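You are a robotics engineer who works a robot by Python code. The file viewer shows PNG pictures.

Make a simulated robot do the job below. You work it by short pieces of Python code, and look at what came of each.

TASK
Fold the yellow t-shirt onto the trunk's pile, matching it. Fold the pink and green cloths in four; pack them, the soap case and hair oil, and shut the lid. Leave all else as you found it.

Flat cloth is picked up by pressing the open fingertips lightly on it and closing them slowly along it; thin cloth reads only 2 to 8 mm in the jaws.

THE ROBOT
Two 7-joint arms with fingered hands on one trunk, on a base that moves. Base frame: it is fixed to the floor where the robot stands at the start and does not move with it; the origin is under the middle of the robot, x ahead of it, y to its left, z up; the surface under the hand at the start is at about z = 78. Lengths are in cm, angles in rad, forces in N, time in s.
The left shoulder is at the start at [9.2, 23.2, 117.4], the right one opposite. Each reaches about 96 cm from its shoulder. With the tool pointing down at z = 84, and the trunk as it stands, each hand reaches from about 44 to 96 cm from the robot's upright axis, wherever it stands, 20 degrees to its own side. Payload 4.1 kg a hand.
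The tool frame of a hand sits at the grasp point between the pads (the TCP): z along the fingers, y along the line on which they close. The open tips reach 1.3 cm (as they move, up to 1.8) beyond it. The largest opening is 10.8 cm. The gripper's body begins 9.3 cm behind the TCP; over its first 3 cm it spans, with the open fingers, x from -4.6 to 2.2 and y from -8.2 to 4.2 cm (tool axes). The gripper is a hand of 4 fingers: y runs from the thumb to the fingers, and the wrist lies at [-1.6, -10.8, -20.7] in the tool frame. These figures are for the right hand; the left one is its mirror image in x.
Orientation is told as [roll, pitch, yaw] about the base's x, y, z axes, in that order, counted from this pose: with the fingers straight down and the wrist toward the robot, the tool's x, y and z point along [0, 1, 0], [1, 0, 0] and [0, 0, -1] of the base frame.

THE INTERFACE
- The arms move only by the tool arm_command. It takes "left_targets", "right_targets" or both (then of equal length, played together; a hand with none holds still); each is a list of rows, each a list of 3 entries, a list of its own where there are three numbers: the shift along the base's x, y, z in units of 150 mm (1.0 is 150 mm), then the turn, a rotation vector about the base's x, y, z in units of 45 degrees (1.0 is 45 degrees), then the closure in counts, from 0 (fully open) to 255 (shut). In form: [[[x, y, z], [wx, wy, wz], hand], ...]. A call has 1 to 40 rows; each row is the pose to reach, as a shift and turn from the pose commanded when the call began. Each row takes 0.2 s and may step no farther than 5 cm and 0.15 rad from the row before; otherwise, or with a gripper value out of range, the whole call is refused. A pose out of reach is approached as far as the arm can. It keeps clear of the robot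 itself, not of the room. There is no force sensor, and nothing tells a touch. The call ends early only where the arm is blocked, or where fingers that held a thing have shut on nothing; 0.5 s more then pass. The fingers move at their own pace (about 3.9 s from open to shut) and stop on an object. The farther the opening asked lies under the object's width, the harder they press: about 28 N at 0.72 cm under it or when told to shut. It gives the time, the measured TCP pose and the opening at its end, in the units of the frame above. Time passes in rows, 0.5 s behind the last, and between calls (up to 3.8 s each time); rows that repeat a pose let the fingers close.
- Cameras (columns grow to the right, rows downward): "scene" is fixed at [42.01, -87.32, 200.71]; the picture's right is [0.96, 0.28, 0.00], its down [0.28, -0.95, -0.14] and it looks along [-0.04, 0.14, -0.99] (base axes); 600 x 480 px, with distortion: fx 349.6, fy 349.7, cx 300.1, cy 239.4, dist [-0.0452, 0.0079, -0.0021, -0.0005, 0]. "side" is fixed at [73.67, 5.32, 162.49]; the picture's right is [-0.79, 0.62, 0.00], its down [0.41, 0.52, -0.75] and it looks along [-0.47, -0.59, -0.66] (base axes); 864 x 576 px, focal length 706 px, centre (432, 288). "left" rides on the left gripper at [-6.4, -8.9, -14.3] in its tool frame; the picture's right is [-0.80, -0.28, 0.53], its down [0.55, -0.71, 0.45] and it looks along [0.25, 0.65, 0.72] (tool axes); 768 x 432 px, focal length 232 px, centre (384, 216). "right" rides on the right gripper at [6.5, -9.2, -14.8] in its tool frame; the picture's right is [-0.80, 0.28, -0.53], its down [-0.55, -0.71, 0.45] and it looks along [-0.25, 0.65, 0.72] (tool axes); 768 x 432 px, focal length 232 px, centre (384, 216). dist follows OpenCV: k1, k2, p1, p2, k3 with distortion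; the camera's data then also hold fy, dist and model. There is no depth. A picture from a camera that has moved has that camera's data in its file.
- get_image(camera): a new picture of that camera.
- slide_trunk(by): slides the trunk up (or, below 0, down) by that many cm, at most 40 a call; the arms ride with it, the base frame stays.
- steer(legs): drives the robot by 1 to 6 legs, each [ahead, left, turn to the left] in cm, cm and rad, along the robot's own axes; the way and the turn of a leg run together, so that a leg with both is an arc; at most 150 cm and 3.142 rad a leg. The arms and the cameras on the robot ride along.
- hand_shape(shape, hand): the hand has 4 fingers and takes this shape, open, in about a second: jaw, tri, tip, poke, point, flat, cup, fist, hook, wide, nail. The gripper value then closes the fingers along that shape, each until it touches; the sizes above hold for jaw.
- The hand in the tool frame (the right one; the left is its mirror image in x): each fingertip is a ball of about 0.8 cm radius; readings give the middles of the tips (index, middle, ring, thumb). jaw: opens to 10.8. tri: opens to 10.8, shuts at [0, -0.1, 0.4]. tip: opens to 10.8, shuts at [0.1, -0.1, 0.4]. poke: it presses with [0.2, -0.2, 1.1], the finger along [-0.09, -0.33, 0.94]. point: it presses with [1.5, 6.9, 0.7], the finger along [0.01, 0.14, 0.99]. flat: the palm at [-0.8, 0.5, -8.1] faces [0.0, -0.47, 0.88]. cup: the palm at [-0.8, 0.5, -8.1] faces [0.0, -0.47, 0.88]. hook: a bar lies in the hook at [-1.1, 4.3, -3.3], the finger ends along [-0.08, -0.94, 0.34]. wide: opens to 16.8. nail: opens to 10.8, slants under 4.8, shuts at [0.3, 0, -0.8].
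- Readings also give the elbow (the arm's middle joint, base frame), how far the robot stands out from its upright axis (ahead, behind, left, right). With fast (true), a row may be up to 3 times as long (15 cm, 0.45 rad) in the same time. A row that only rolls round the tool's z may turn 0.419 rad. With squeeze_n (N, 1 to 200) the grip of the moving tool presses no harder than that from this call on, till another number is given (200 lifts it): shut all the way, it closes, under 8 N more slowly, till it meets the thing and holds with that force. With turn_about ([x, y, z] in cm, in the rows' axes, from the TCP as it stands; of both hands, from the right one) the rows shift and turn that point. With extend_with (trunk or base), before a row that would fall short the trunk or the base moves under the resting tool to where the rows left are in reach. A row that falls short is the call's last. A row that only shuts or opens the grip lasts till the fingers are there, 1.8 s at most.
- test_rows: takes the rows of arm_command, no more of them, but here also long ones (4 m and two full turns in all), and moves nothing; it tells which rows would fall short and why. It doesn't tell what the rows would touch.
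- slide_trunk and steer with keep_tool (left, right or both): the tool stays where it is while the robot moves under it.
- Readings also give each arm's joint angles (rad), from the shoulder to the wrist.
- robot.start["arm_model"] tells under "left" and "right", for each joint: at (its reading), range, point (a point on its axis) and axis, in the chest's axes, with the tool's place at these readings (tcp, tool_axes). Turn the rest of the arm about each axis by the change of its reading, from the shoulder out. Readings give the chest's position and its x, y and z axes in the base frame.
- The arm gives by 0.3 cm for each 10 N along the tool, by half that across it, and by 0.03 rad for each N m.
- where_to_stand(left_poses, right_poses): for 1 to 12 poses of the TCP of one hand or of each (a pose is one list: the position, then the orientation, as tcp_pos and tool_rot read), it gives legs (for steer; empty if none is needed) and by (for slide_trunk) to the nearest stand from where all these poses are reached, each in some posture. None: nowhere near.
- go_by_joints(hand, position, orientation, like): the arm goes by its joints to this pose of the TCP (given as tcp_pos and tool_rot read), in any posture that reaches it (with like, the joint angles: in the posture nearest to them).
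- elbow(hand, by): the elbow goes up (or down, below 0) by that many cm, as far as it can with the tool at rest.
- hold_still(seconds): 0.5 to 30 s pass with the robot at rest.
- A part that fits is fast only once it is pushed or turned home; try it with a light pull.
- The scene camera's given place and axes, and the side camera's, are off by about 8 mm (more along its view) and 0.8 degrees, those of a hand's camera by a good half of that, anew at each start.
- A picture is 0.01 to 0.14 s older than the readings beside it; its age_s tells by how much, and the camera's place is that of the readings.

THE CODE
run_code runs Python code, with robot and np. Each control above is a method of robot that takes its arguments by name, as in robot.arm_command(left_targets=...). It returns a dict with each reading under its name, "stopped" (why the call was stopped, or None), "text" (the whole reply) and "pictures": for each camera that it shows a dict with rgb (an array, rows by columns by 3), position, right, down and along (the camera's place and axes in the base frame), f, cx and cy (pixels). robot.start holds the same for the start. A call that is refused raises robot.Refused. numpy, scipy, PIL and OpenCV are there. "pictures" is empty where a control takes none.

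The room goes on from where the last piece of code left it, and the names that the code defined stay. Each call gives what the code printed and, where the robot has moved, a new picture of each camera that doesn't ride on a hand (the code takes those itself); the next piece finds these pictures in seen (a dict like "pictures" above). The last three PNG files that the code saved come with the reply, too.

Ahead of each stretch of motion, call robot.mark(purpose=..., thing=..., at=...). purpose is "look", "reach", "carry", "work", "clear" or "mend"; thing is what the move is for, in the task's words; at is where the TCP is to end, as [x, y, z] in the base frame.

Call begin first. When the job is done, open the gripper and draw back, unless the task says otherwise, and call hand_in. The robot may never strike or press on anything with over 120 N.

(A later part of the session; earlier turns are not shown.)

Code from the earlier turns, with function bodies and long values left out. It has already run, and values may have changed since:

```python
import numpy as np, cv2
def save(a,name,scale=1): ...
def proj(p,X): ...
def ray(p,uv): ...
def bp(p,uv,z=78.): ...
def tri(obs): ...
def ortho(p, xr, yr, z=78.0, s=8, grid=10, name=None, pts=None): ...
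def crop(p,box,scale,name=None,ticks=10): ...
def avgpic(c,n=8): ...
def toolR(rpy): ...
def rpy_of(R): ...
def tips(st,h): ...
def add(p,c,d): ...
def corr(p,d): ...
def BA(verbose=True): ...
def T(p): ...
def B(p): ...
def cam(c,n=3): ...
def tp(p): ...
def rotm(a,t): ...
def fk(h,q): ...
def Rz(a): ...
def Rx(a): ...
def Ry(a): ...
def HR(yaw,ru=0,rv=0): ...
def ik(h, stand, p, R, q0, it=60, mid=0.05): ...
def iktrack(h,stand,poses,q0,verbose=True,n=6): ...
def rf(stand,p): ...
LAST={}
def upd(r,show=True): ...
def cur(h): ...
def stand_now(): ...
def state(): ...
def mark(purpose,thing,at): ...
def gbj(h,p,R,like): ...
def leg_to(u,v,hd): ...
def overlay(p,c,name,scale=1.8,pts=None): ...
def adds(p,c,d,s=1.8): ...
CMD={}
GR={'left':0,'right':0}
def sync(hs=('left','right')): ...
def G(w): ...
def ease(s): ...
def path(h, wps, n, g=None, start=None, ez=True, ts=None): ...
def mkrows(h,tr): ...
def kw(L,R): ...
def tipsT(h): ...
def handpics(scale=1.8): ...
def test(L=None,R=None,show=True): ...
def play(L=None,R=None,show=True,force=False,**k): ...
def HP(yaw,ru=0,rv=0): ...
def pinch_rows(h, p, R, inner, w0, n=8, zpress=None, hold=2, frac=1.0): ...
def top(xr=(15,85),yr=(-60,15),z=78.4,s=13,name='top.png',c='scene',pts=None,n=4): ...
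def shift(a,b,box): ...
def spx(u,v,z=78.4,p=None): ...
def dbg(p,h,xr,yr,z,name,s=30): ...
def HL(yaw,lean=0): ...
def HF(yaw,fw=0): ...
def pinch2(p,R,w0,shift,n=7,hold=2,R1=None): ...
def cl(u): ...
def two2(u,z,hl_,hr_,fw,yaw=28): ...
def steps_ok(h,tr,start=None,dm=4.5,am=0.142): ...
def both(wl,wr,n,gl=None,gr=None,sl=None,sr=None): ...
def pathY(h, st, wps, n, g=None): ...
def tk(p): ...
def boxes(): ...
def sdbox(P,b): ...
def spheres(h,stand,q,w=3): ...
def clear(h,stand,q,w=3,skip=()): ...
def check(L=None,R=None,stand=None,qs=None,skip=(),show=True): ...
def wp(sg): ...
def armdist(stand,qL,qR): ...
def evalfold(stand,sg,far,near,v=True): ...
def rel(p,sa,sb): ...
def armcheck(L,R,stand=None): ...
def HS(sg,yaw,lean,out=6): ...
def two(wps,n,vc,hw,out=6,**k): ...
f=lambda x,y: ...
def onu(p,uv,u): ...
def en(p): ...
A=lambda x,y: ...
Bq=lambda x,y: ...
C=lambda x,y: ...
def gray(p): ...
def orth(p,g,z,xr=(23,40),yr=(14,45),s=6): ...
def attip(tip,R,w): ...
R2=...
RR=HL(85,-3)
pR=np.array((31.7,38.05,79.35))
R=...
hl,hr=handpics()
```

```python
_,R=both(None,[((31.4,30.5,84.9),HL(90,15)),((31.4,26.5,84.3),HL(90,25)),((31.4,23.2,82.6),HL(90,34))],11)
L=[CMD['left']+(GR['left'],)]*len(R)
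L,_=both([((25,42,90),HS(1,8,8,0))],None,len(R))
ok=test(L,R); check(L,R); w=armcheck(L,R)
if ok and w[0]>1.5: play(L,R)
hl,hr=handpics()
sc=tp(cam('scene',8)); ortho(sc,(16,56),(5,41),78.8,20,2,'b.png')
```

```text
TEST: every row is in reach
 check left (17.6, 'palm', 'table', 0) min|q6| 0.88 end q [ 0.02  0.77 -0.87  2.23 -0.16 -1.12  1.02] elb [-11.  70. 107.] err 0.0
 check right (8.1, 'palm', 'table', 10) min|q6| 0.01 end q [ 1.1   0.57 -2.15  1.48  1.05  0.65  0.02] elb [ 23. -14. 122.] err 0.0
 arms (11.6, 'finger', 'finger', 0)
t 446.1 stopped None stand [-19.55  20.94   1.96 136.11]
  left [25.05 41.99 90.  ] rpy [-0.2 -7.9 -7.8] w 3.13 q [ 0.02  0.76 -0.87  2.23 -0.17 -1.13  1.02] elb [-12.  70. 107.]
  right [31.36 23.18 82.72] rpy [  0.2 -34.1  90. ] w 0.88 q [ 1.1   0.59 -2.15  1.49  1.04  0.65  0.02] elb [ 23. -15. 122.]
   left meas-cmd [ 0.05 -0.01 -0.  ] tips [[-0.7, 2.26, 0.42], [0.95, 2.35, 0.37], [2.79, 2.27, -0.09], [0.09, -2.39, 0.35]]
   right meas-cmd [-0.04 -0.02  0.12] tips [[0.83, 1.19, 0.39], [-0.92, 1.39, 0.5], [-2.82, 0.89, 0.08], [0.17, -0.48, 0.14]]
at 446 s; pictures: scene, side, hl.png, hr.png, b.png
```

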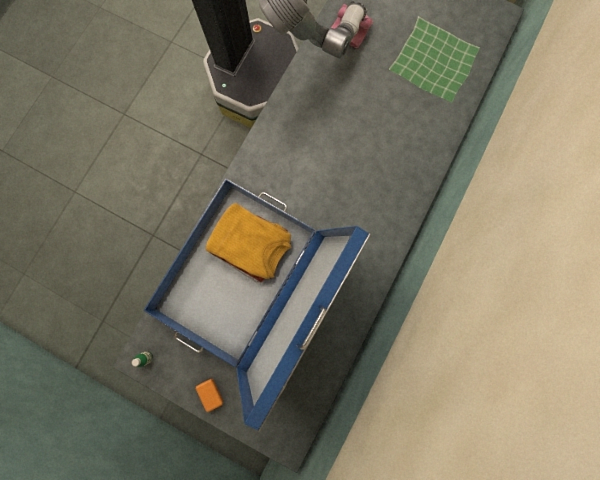

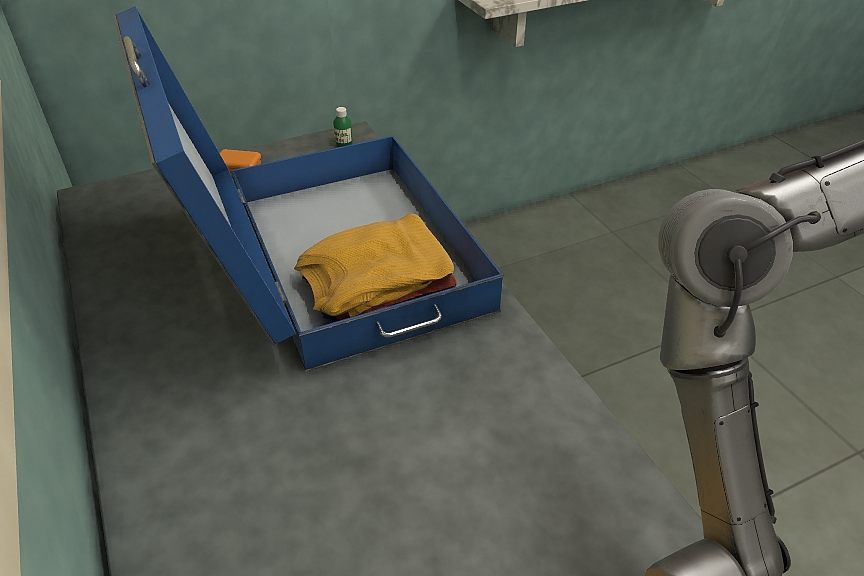

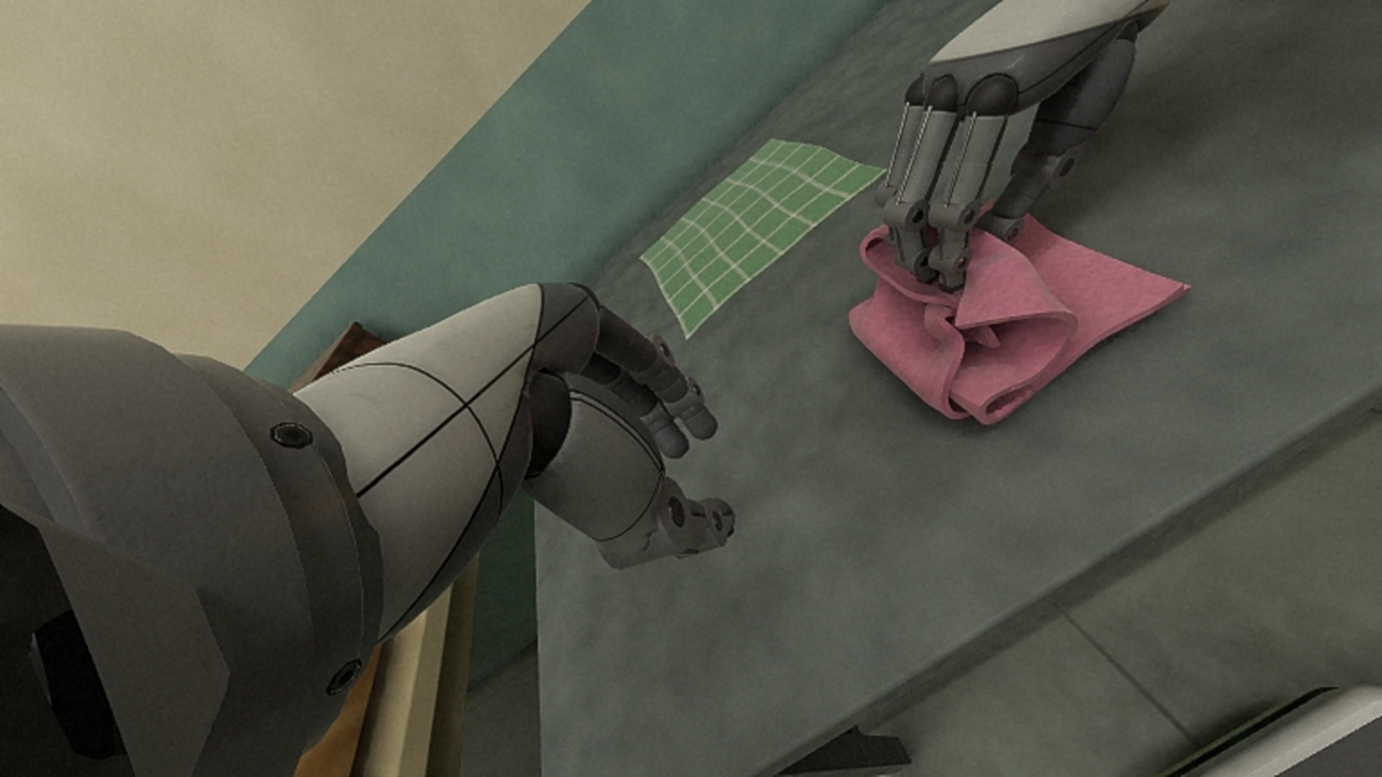

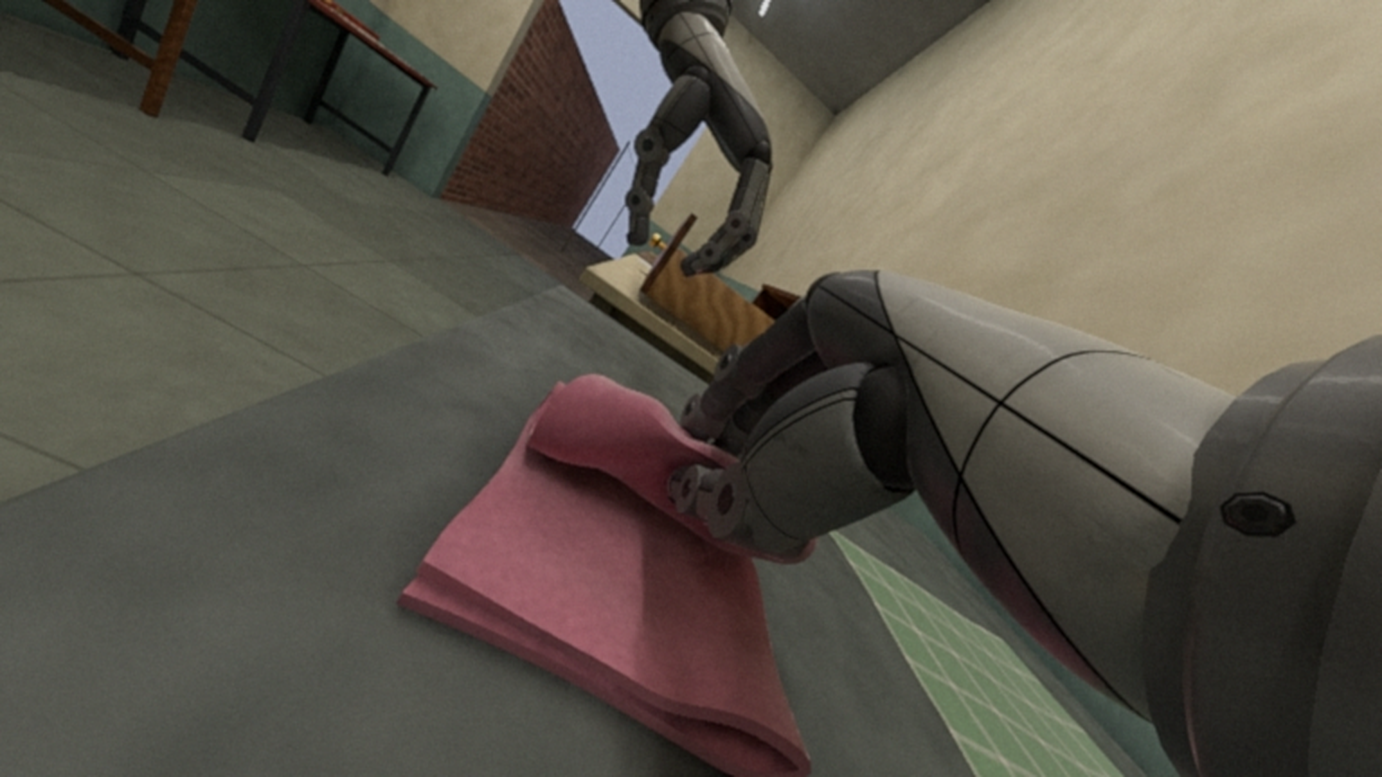

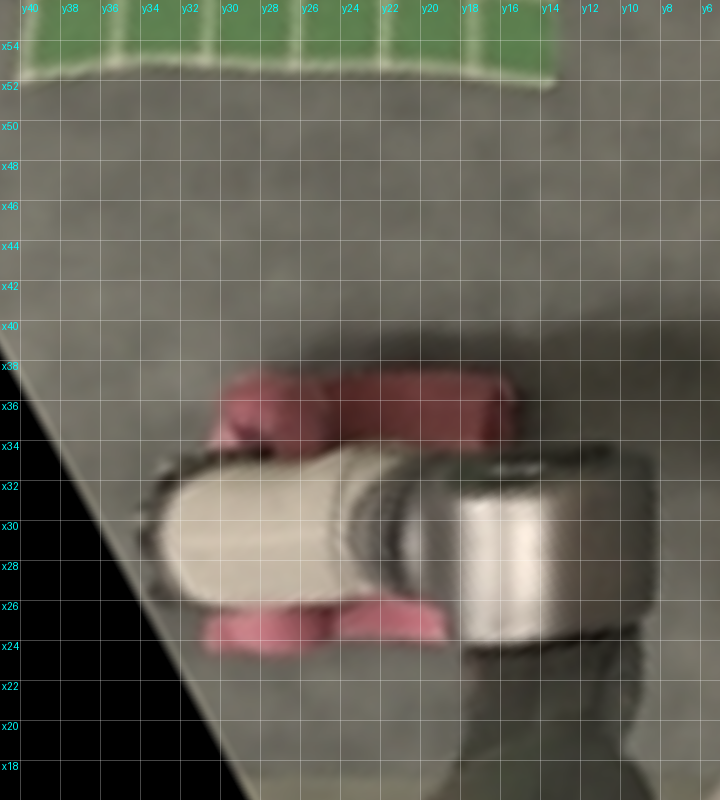

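```python
hl=tp(cam('left',10)); hr=tp(cam('right',8))
crop(en(hl),(460,100,670,245),6.4,'a.png',20); crop(en(hr),(210,190,470,432),4.4,'b.png',20)
```

```text
at 446 s; pictures: a.png, b.png
```

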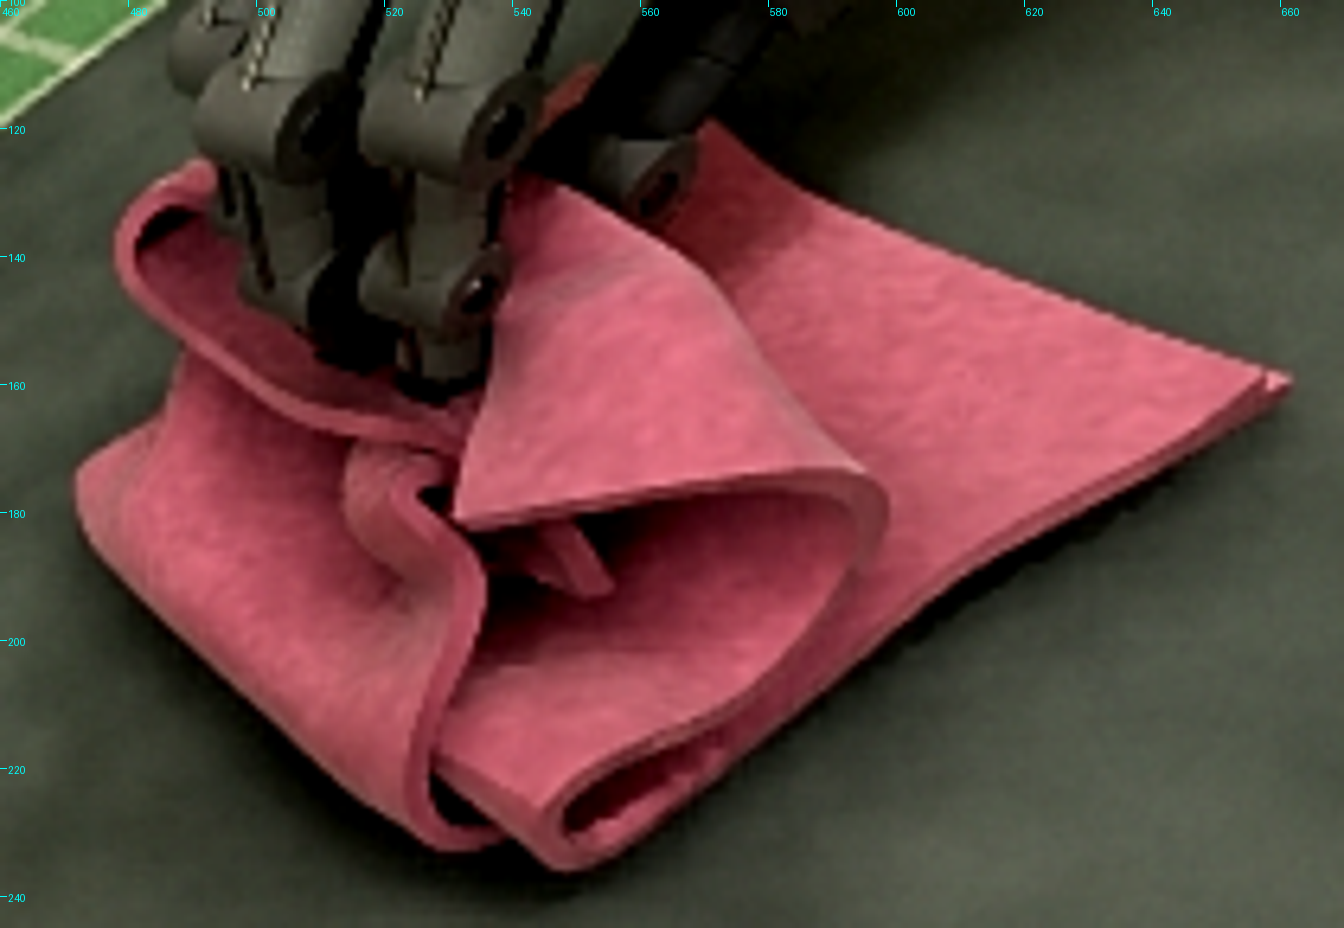

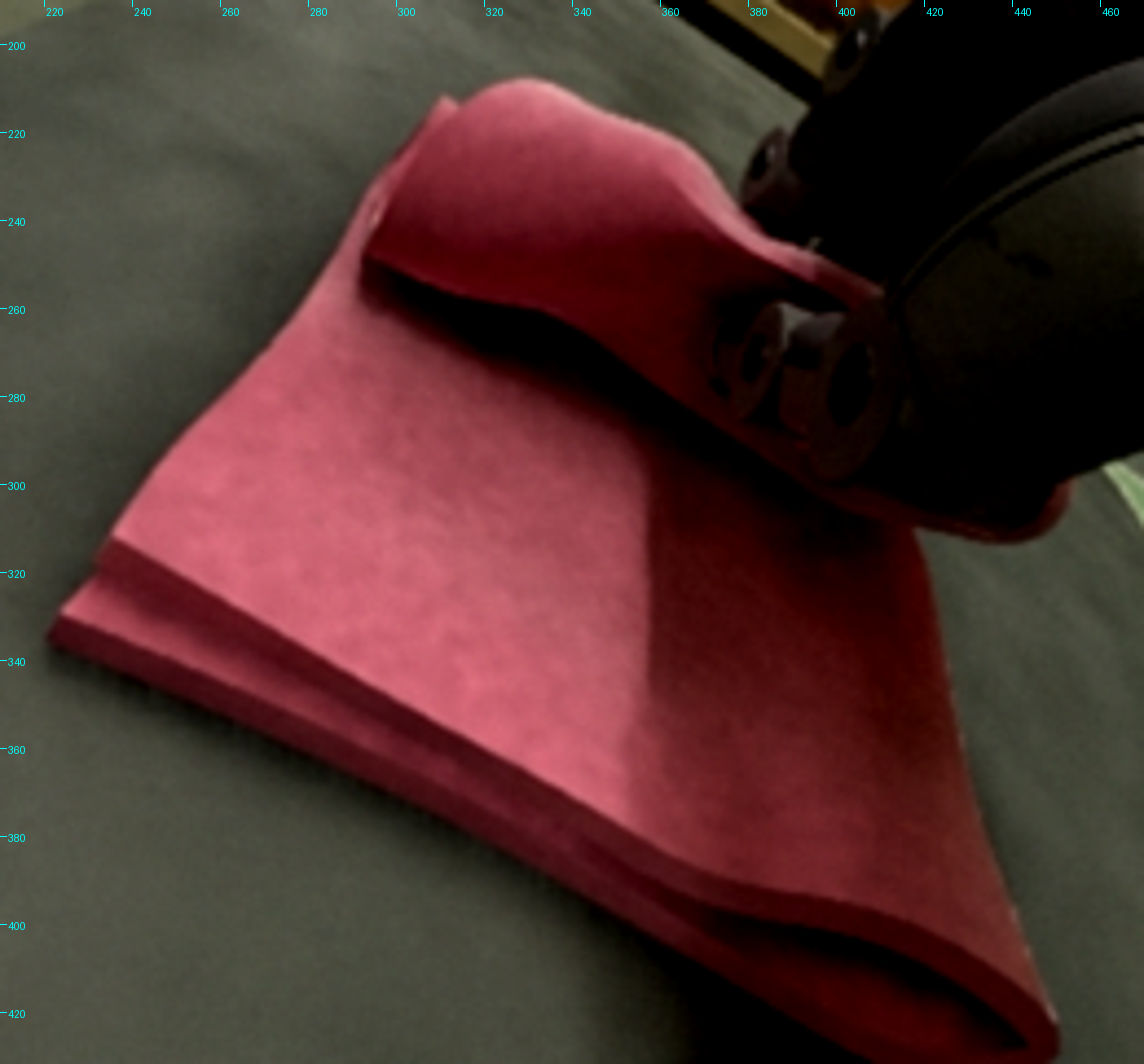

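```python
_,R=both(None,[((31.4,22.7,82.8),HL(90,52))],6)
p,Rr=R[-1][:2]
R+=[(p+[0,-.1*i,.08*i],Rr,G(w)) for i,w in enumerate((1.6,2.6,3.6,4.4),1)]
ok=test(None,R); c=check(None,R)
if ok and c['right'][0][0]>1.5: play(None,R)
hl=tp(cam('left',10)); hr=tp(cam('right',8))
crop(en(hl),(460,90,670,245),6.4,'a.png',20); crop(en(hr),(170,190,470,432),4.4,'b.png',20)
```

```text
TEST: every row is in reach
 check right (2.6, 'wrist', 'table', 5) min|q6| 0.69 end q [ 0.94  0.52 -2.13  1.21  0.9   1.08  0.13] elb [ 20. -14. 116.] err 0.0
t 448.7 stopped None stand [-19.55  20.94   1.96 136.16]
  left [25.06 41.98 90.01] rpy [-0.3 -7.9 -7.8] w 3.13 q [ 0.02  0.76 -0.87  2.23 -0.17 -1.12  1.02] elb [-12.  70. 107.]
  right [31.5  22.28 83.12] rpy [ -0.  -52.   89.8] w 3.51 q [ 0.96  0.52 -2.17  1.22  0.94  1.09  0.1 ] elb [ 20. -14. 117.]
   right meas-cmd [ 0.1  -0.02  0.  ] tips [[0.91, 2.74, 0.35], [-1.01, 2.85, 0.33], [-2.82, 2.82, -0.03], [-0.23, -2.77, 0.26]]
at 449 s; pictures: scene, side, a.png, b.png
```

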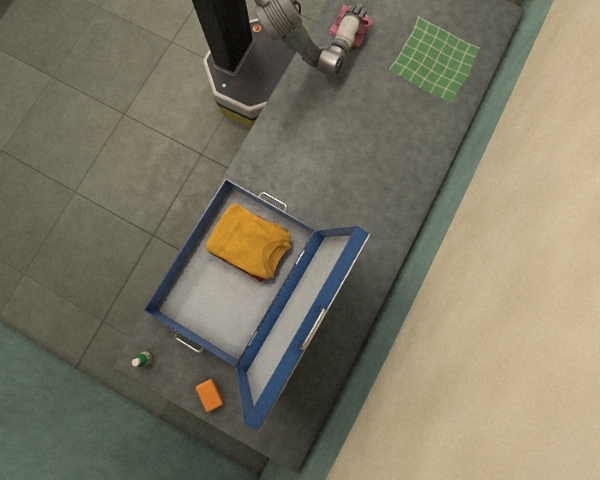

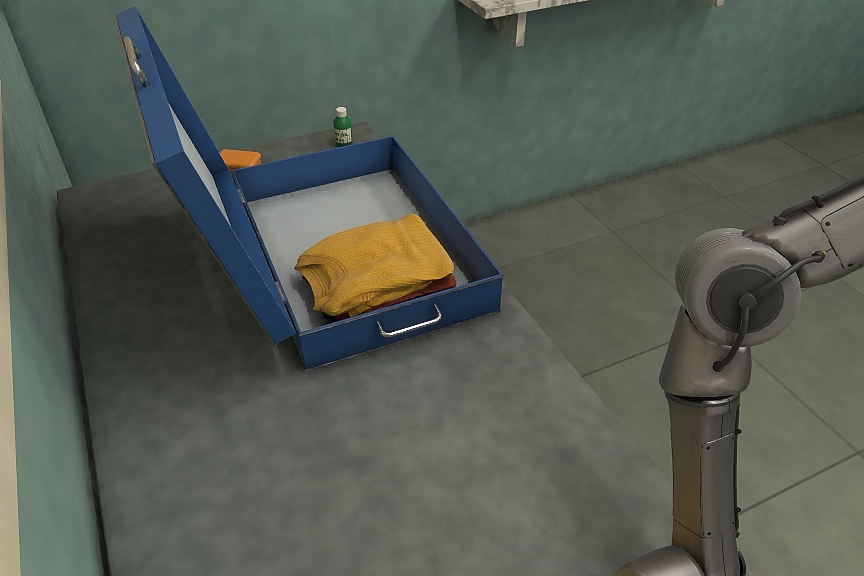

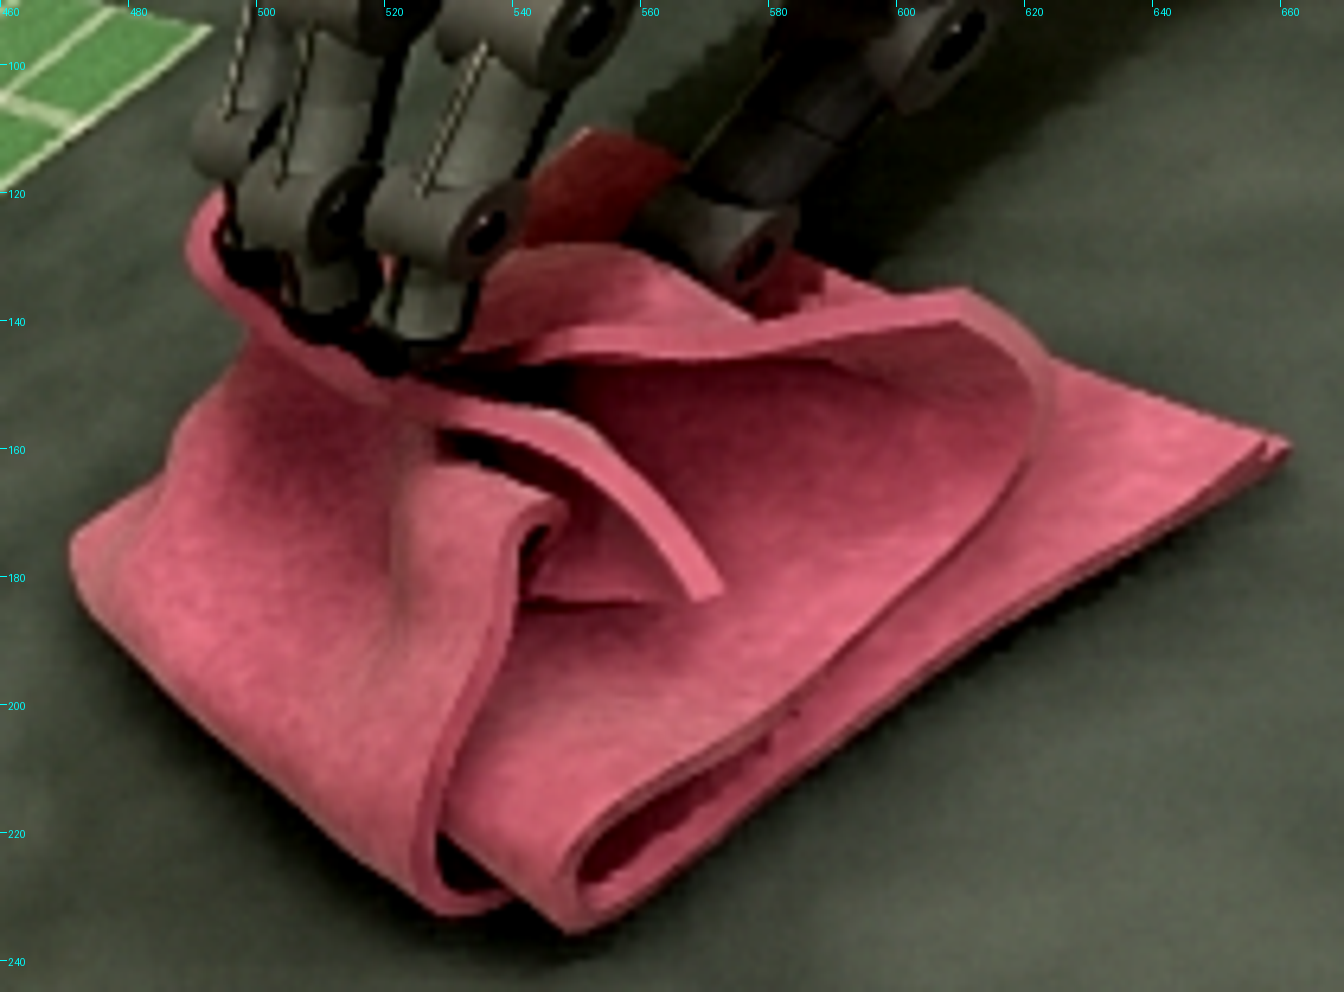

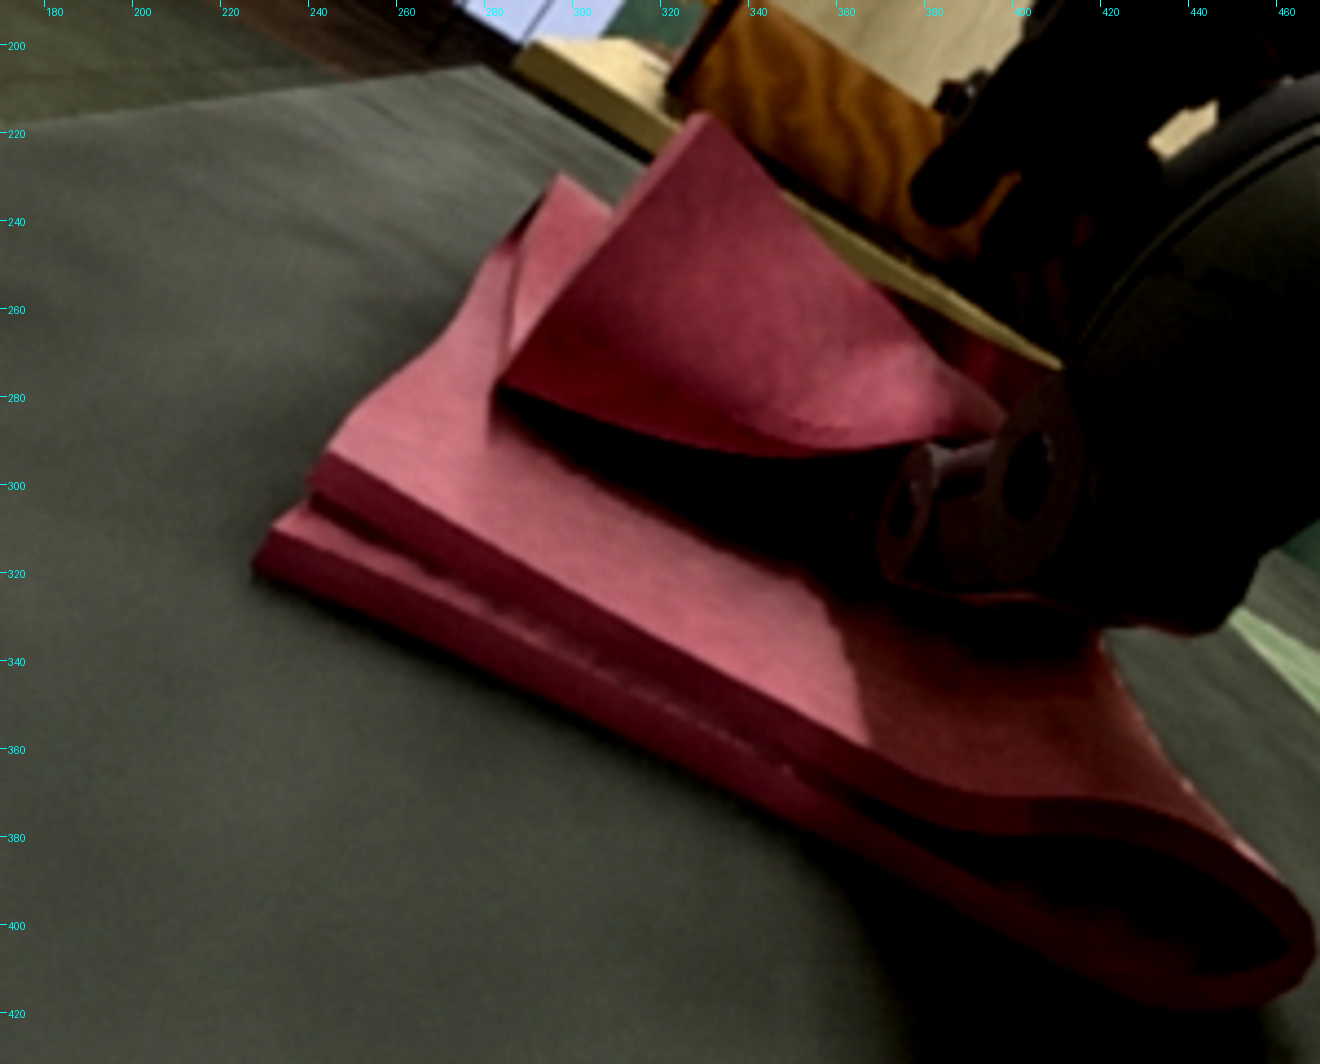

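```python
A=lambda x,y:(460+x/6.4,90+y/6.4); Bq=lambda x,y:(170+x/4.4,190+y/4.4)
for n,a,b in [('inner corner',(960,295),(703,115)),('inner bend',(1040,440),(497,388)),('inner crease',(550,830),(560,175)),('NR top',(1262,440),(330,450)),('NR bot',(1290,443),(272,520))]:
    print(n,tri([(hl,A(*a)),(hr,Bq(*b))]))
print(tipsT('right'))
for n,a in [('outer corner',(715,595)),('outer pleat',(540,505)),('outer crease near',(415,860)),('outer crease far',(72,550)),('edge mid',(390,395)),('edge far',(195,250))]:
    print(n,[bp(hl,A(*a),z).round(1) for z in(80,81.5,83,84.5)])
sc=tp(cam('scene',10)); crop(en(sc),(320,0,390,55),14,'c.png',10)
```

```text
inner corner (array([25.78, 20.61, 84.2 ]), [0.028575264717642993, 0.02857526471766337])
inner bend (array([25.58, 19.13, 79.93]), [0.16630266383122247, 0.16630266383122036])
inner crease (array([24.55, 28.61, 81.08]), [0.13113325035404266, 0.13113325035403858])
NR top (array([24.22, 17.34, 79.08]), [0.011352897135657614, 0.01135289713565848])
NR bot (array([24.2 , 16.78, 78.47]), [0.01914920212225757, 0.019149202122255085])
[[30.6  24.25 85.06]
 [32.52 24.29 85.16]
 [34.33 23.99 85.36]
 [31.72 20.78 80.78]]
outer corner [array([26.8, 23.6, 80. ]), array([26. , 24.4, 81.5]), array([25.1, 25.2, 83. ]), array([24.2, 26.1, 84.5])]
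outer pleat [array([30.3, 23.5, 80. ]), array([29.2, 24.3, 81.5]), array([28.1, 25.2, 83. ]), array([27. , 26. , 84.5])]
outer crease near [array([26.2, 29.9, 80. ]), array([25.4, 30.3, 81.5]), array([24.5, 30.7, 83. ]), array([23.7, 31.2, 84.5])]
outer crease far [array([36.8, 29. , 80. ]), array([35.3, 29.5, 81.5]), array([33.8, 30. , 83. ]), array([32.3, 30.5, 84.5])]
edge mid [array([34.6, 22.8, 80. ]), array([33.3, 23.7, 81.5]), array([31.9, 24.5, 83. ]), array([30.5, 25.4, 84.5])]
edge far [array([42.1, 21.5, 80. ]), array([40.3, 22.5, 81.5]), array([38.5, 23.4, 83. ]), array([36.6, 24.4, 84.5])]
at 449 s; pictures: c.png
```

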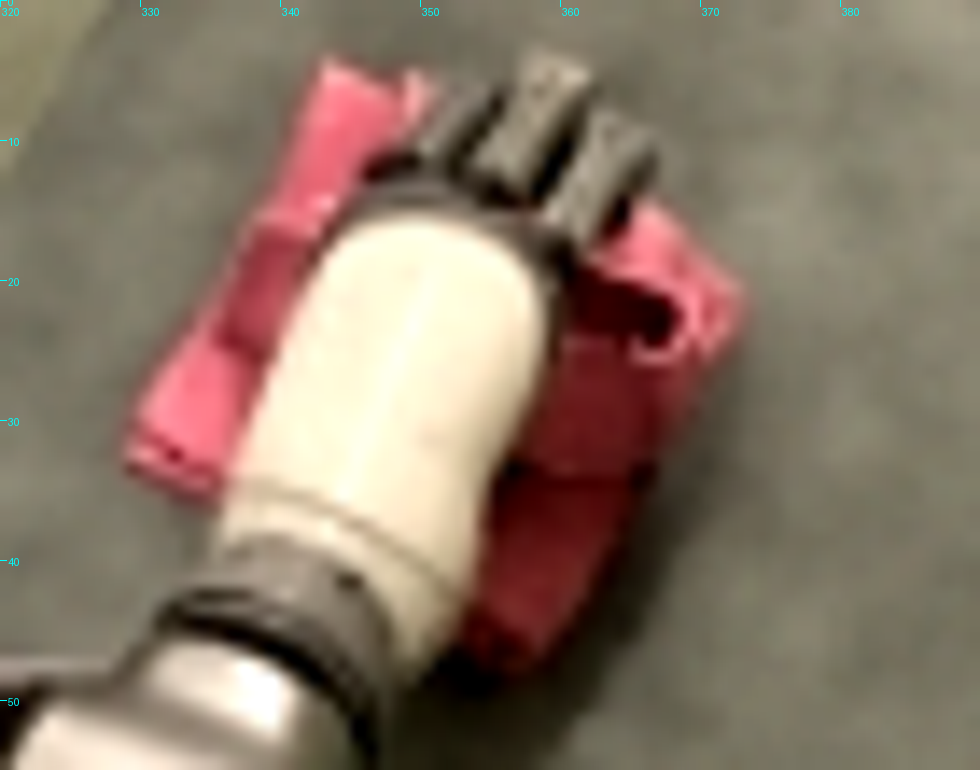

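```python
mark('work','pink cloth: lay the end flat',(31,12,82))
wps=[attip((30.9,26.3,85.3),HL(90,32),6),attip((30.6,27.6,84.2),HL(90,12),7.5),attip((30.4,26.9,83),HL(90,-3),8),attip((30.3,23.5,82.6),HL(90,-10),8),attip((30.3,20,82),HL(90,-12),8),attip((30.3,17.6,81.2),HL(90,-12),8)]
_,R=both(None,wps,20,gr=lambda x:G(min(8,4.4+x*11)))
ok=test(None,R); c=check(None,R)
if ok and c['right'][0][0]>1.5: play(None,R)
hl=tp(cam('left',10)); hr=tp(cam('right',8))
crop(en(hl),(440,80,700,255),5.2,'a.png',20); save(en(hr),'b.png',1.8)
```

```text
TEST: every row is in reach
 check right (3.7, 'wrist', 'table', 0) min|q6| 0.02 end q [ 1.09  0.74 -1.81  1.83  1.04 -0.55 -0.02] elb [ 22. -20. 125.] err 0.0
t 453.9 stopped None stand [-19.55  20.94   1.96 136.02]
  left [25.07 41.99 90.  ] rpy [-0.3 -7.9 -7.8] w 3.13 q [ 0.02  0.76 -0.87  2.24 -0.17 -1.13  1.01] elb [-12.  70. 107.]
  right [30.37 13.07 82.62] rpy [ 0.2 12.1 90.1] w 7.71 q [ 1.09  0.75 -1.81  1.84  1.04 -0.55 -0.03] elb [ 22. -20. 125.]
   right meas-cmd [0.07 0.08 0.01] tips [[0.83, 4.66, 0.44], [-0.94, 4.81, 0.4], [-2.78, 4.81, 0.05], [-0.45, -4.79, 0.23]]
at 454 s; pictures: scene, side, a.png, b.png
```

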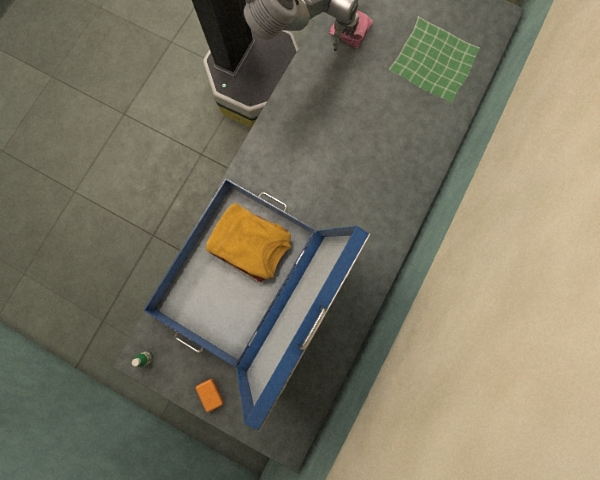

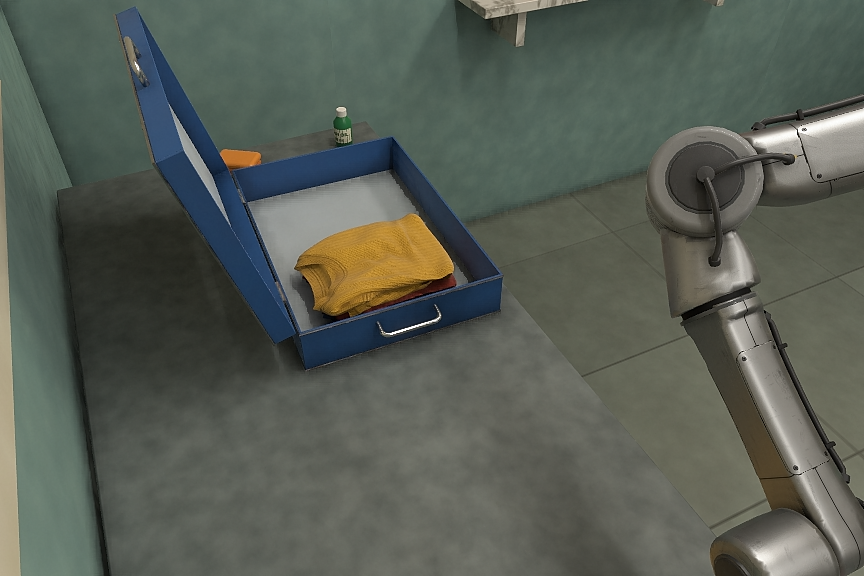

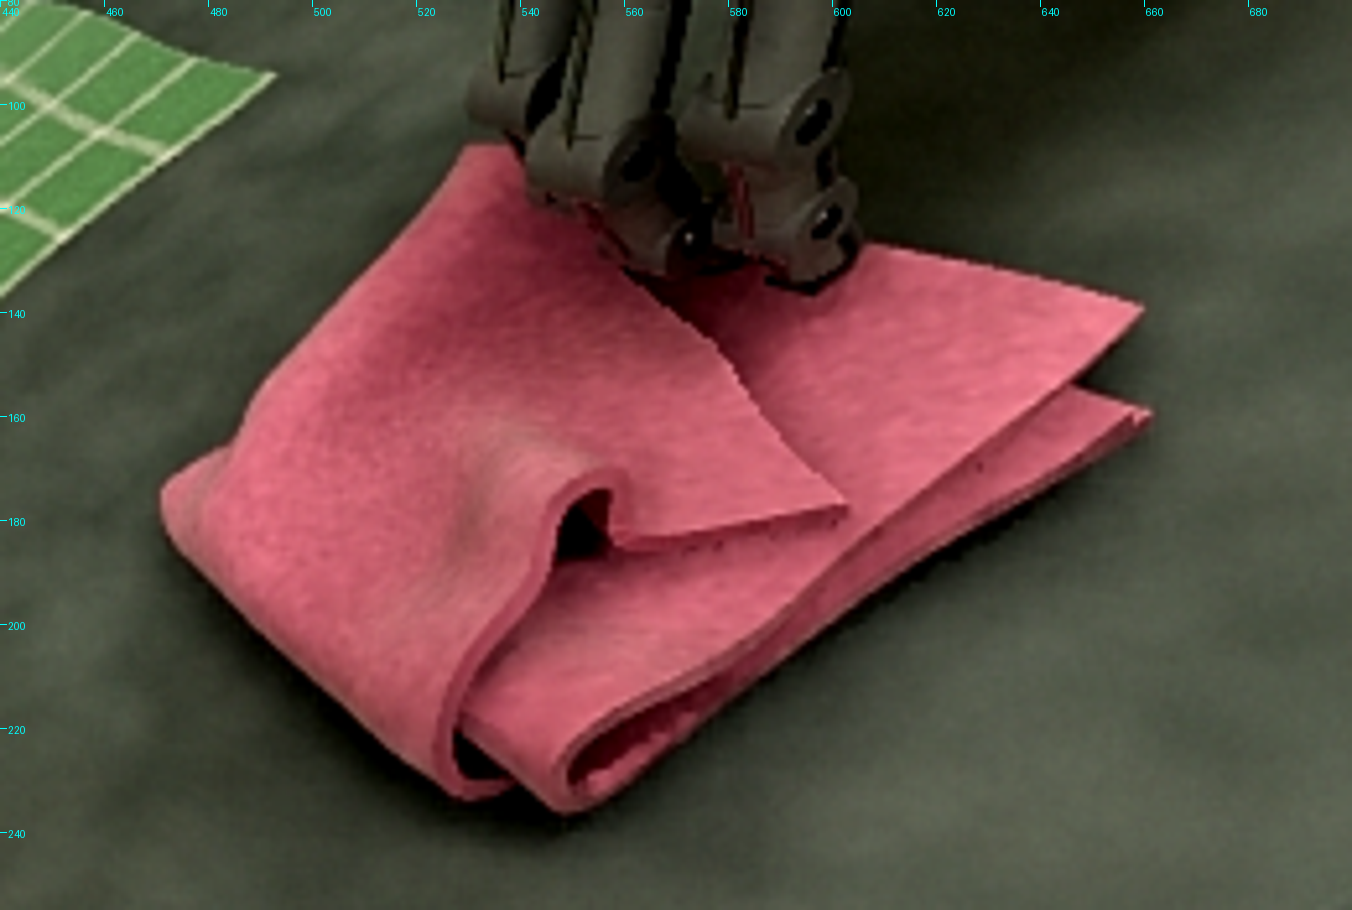

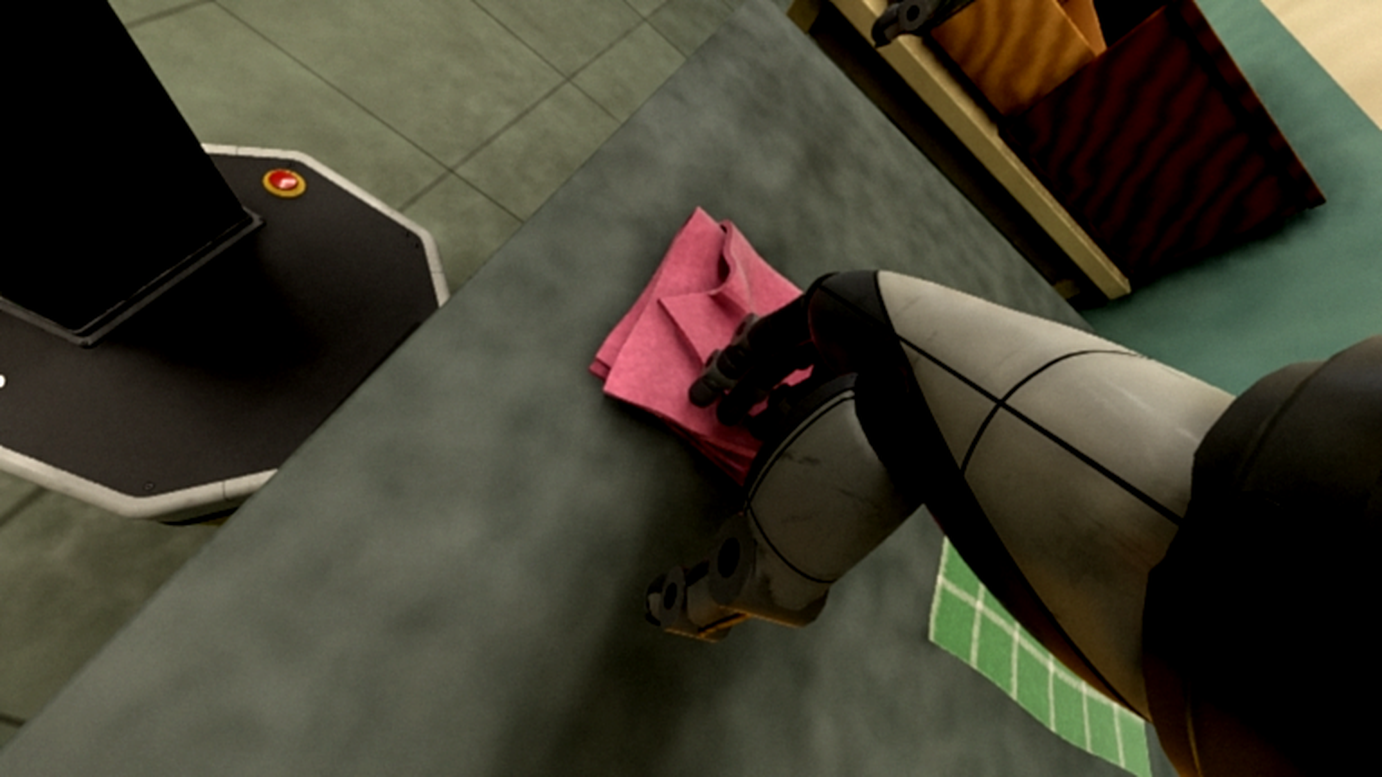

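```python
A=lambda x,y:(440+x/5.2,80+y/5.2)
crop(en(hr),(315,105,455,275),6,'b.png',20)
for n,a,b in [('outer corner',(846,507),(659,298)),('inner corner',(1141,307),(603,391)),('pleat foot',(620,540),(710,293)),('pleat top',(605,470),(732,268)),('inner crease',(555,755),(700,207)),('outer crease',(437,740),(725,221)),('NR top',(1132,410),(595,358))]:
    print(n,tri([(hl,A(*a)),(hr,f(*b))]))
ortho(hl,(20,42),(11,34),80.4,32,2,'a.png')
```

```text
outer corner (array([25.26, 21.84, 80.22]), [0.007085947637175604, 0.007085947637182679])
inner corner (array([25.41, 15.65, 79.53]), [0.003467831905446066, 0.0034678319054318118])
pleat foot (array([27.59, 24.37, 80.22]), [0.07861914206866612, 0.07861914206868408])
pleat top (array([27.49, 24.56, 82.64]), [0.09262015124045905, 0.09262015124046125])
inner crease (array([24.36, 28.92, 80.87]), [0.039409030194593776, 0.039409030194587975])
outer crease (array([26.2 , 29.88, 80.48]), [0.021060295367494507, 0.0210602953675024])
NR top (array([24.23, 17.23, 78.95]), [0.016238512830305987, 0.01623851283030839])
at 454 s; pictures: b.png, a.png
```

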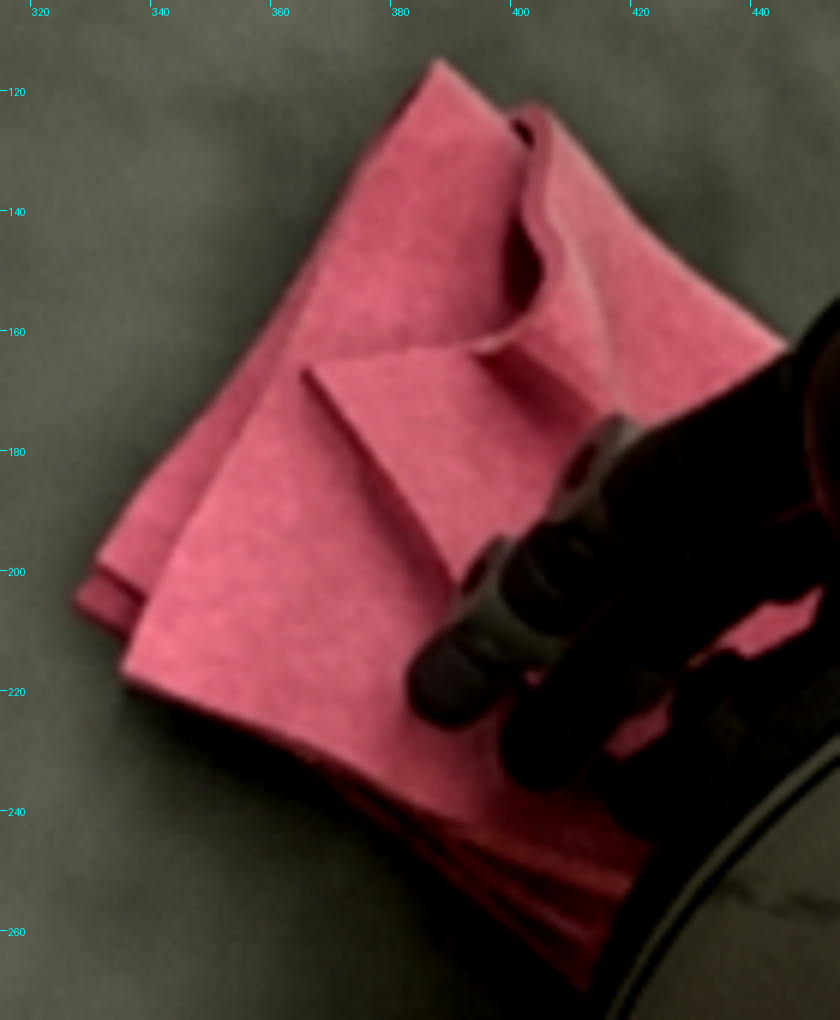

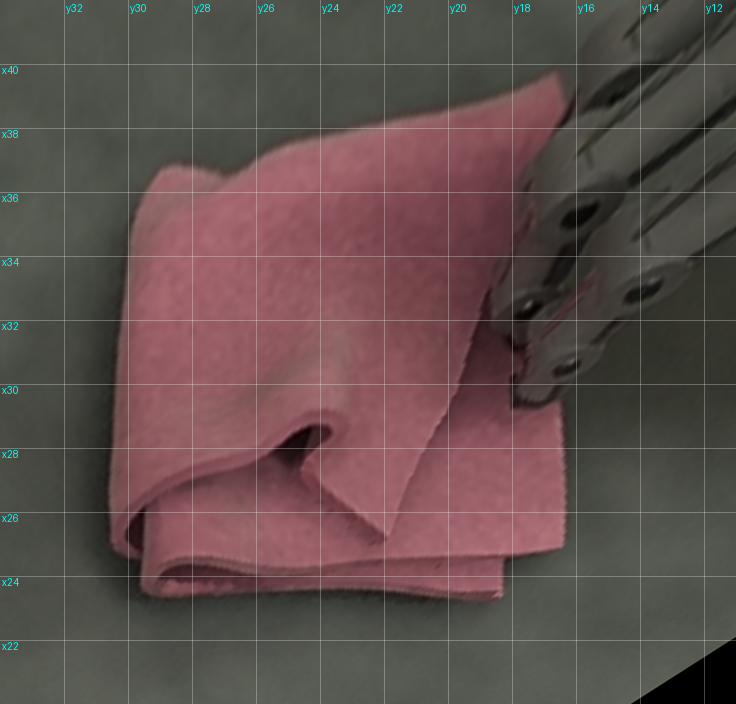

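```python
mark('mend','pink cloth: draw the pleat out of the top layer',(26.5,13.5,80.3))
RLp=HL(-50,8)
L,R=both([((31.5,32,86),HL(-38,8)),((33.2,28.4,83),RLp),((33.2,28.2,80.5),RLp)],
         [attip((28.8,19.5,83.2),HL(78,-3),8),attip((28.1,21.6,82.2),HL(70,4),8),attip((28.0,21.75,80.15),HL(70,5),8)],12,gl=G(0.3),gr=G(8))
_,R2=both(None,[attip((27.9,18.7,80.15),HL(84,5),8)],8,gr=G(8),sr=R[-1][:2])
R+=R2; L+=[L[-1]]*len(R2)
ok=test(L,R); c=check(L,R); w=armcheck(L,R)
if ok and w[0]>1.0: play(L,R)
hl=tp(cam('left',6)); hr=tp(cam('right',6))
save(en(hl),'a.png',1.8); save(en(hr),'b.png',1.8)
```

```text
TEST: every row is in reach
 check left (8.1, 'palm', 'table', 11) min|q6| 0.56 end q [ 0.48  0.66 -1.23  1.74  0.32 -0.56  0.5 ] elb [  5.  65. 109.] err 0.0
 check right (7.8, 'palm', 'table', 11) min|q6| 0.22 end q [ 0.88  0.82 -1.77  1.81  0.73 -0.22  0.14] elb [ 17. -24. 120.] err 0.0
 arms (4.5, 'finger', 'finger', 10)
t 458.4 stopped None stand [-19.55  20.94   1.96 136.08]
  left [33.26 28.12 80.58] rpy [  0.1  -8.1 -50.1] w 0.42 q [ 0.48  0.65 -1.23  1.74  0.32 -0.56  0.5 ] elb [  5.  65. 109.]
  right [27.54 13.95 80.26] rpy [ 0.1 -5.4 83.7] w 7.94 q [ 0.88  0.83 -1.76  1.82  0.73 -0.21  0.14] elb [ 17. -24. 120.]
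   left meas-cmd [ 0.06 -0.08  0.08] tips [[-0.96, 0.88, 0.4], [1.04, 0.84, 0.41], [2.81, 0.98, -0.07], [-0.12, -0.94, 0.31]]
   right meas-cmd [0.14 0.04 0.11] tips [[0.91, 4.8, 0.53], [-0.99, 4.69, 0.43], [-2.78, 4.81, 0.05], [-0.45, -4.79, 0.23]]
at 458 s; pictures: scene, side, a.png, b.png
```

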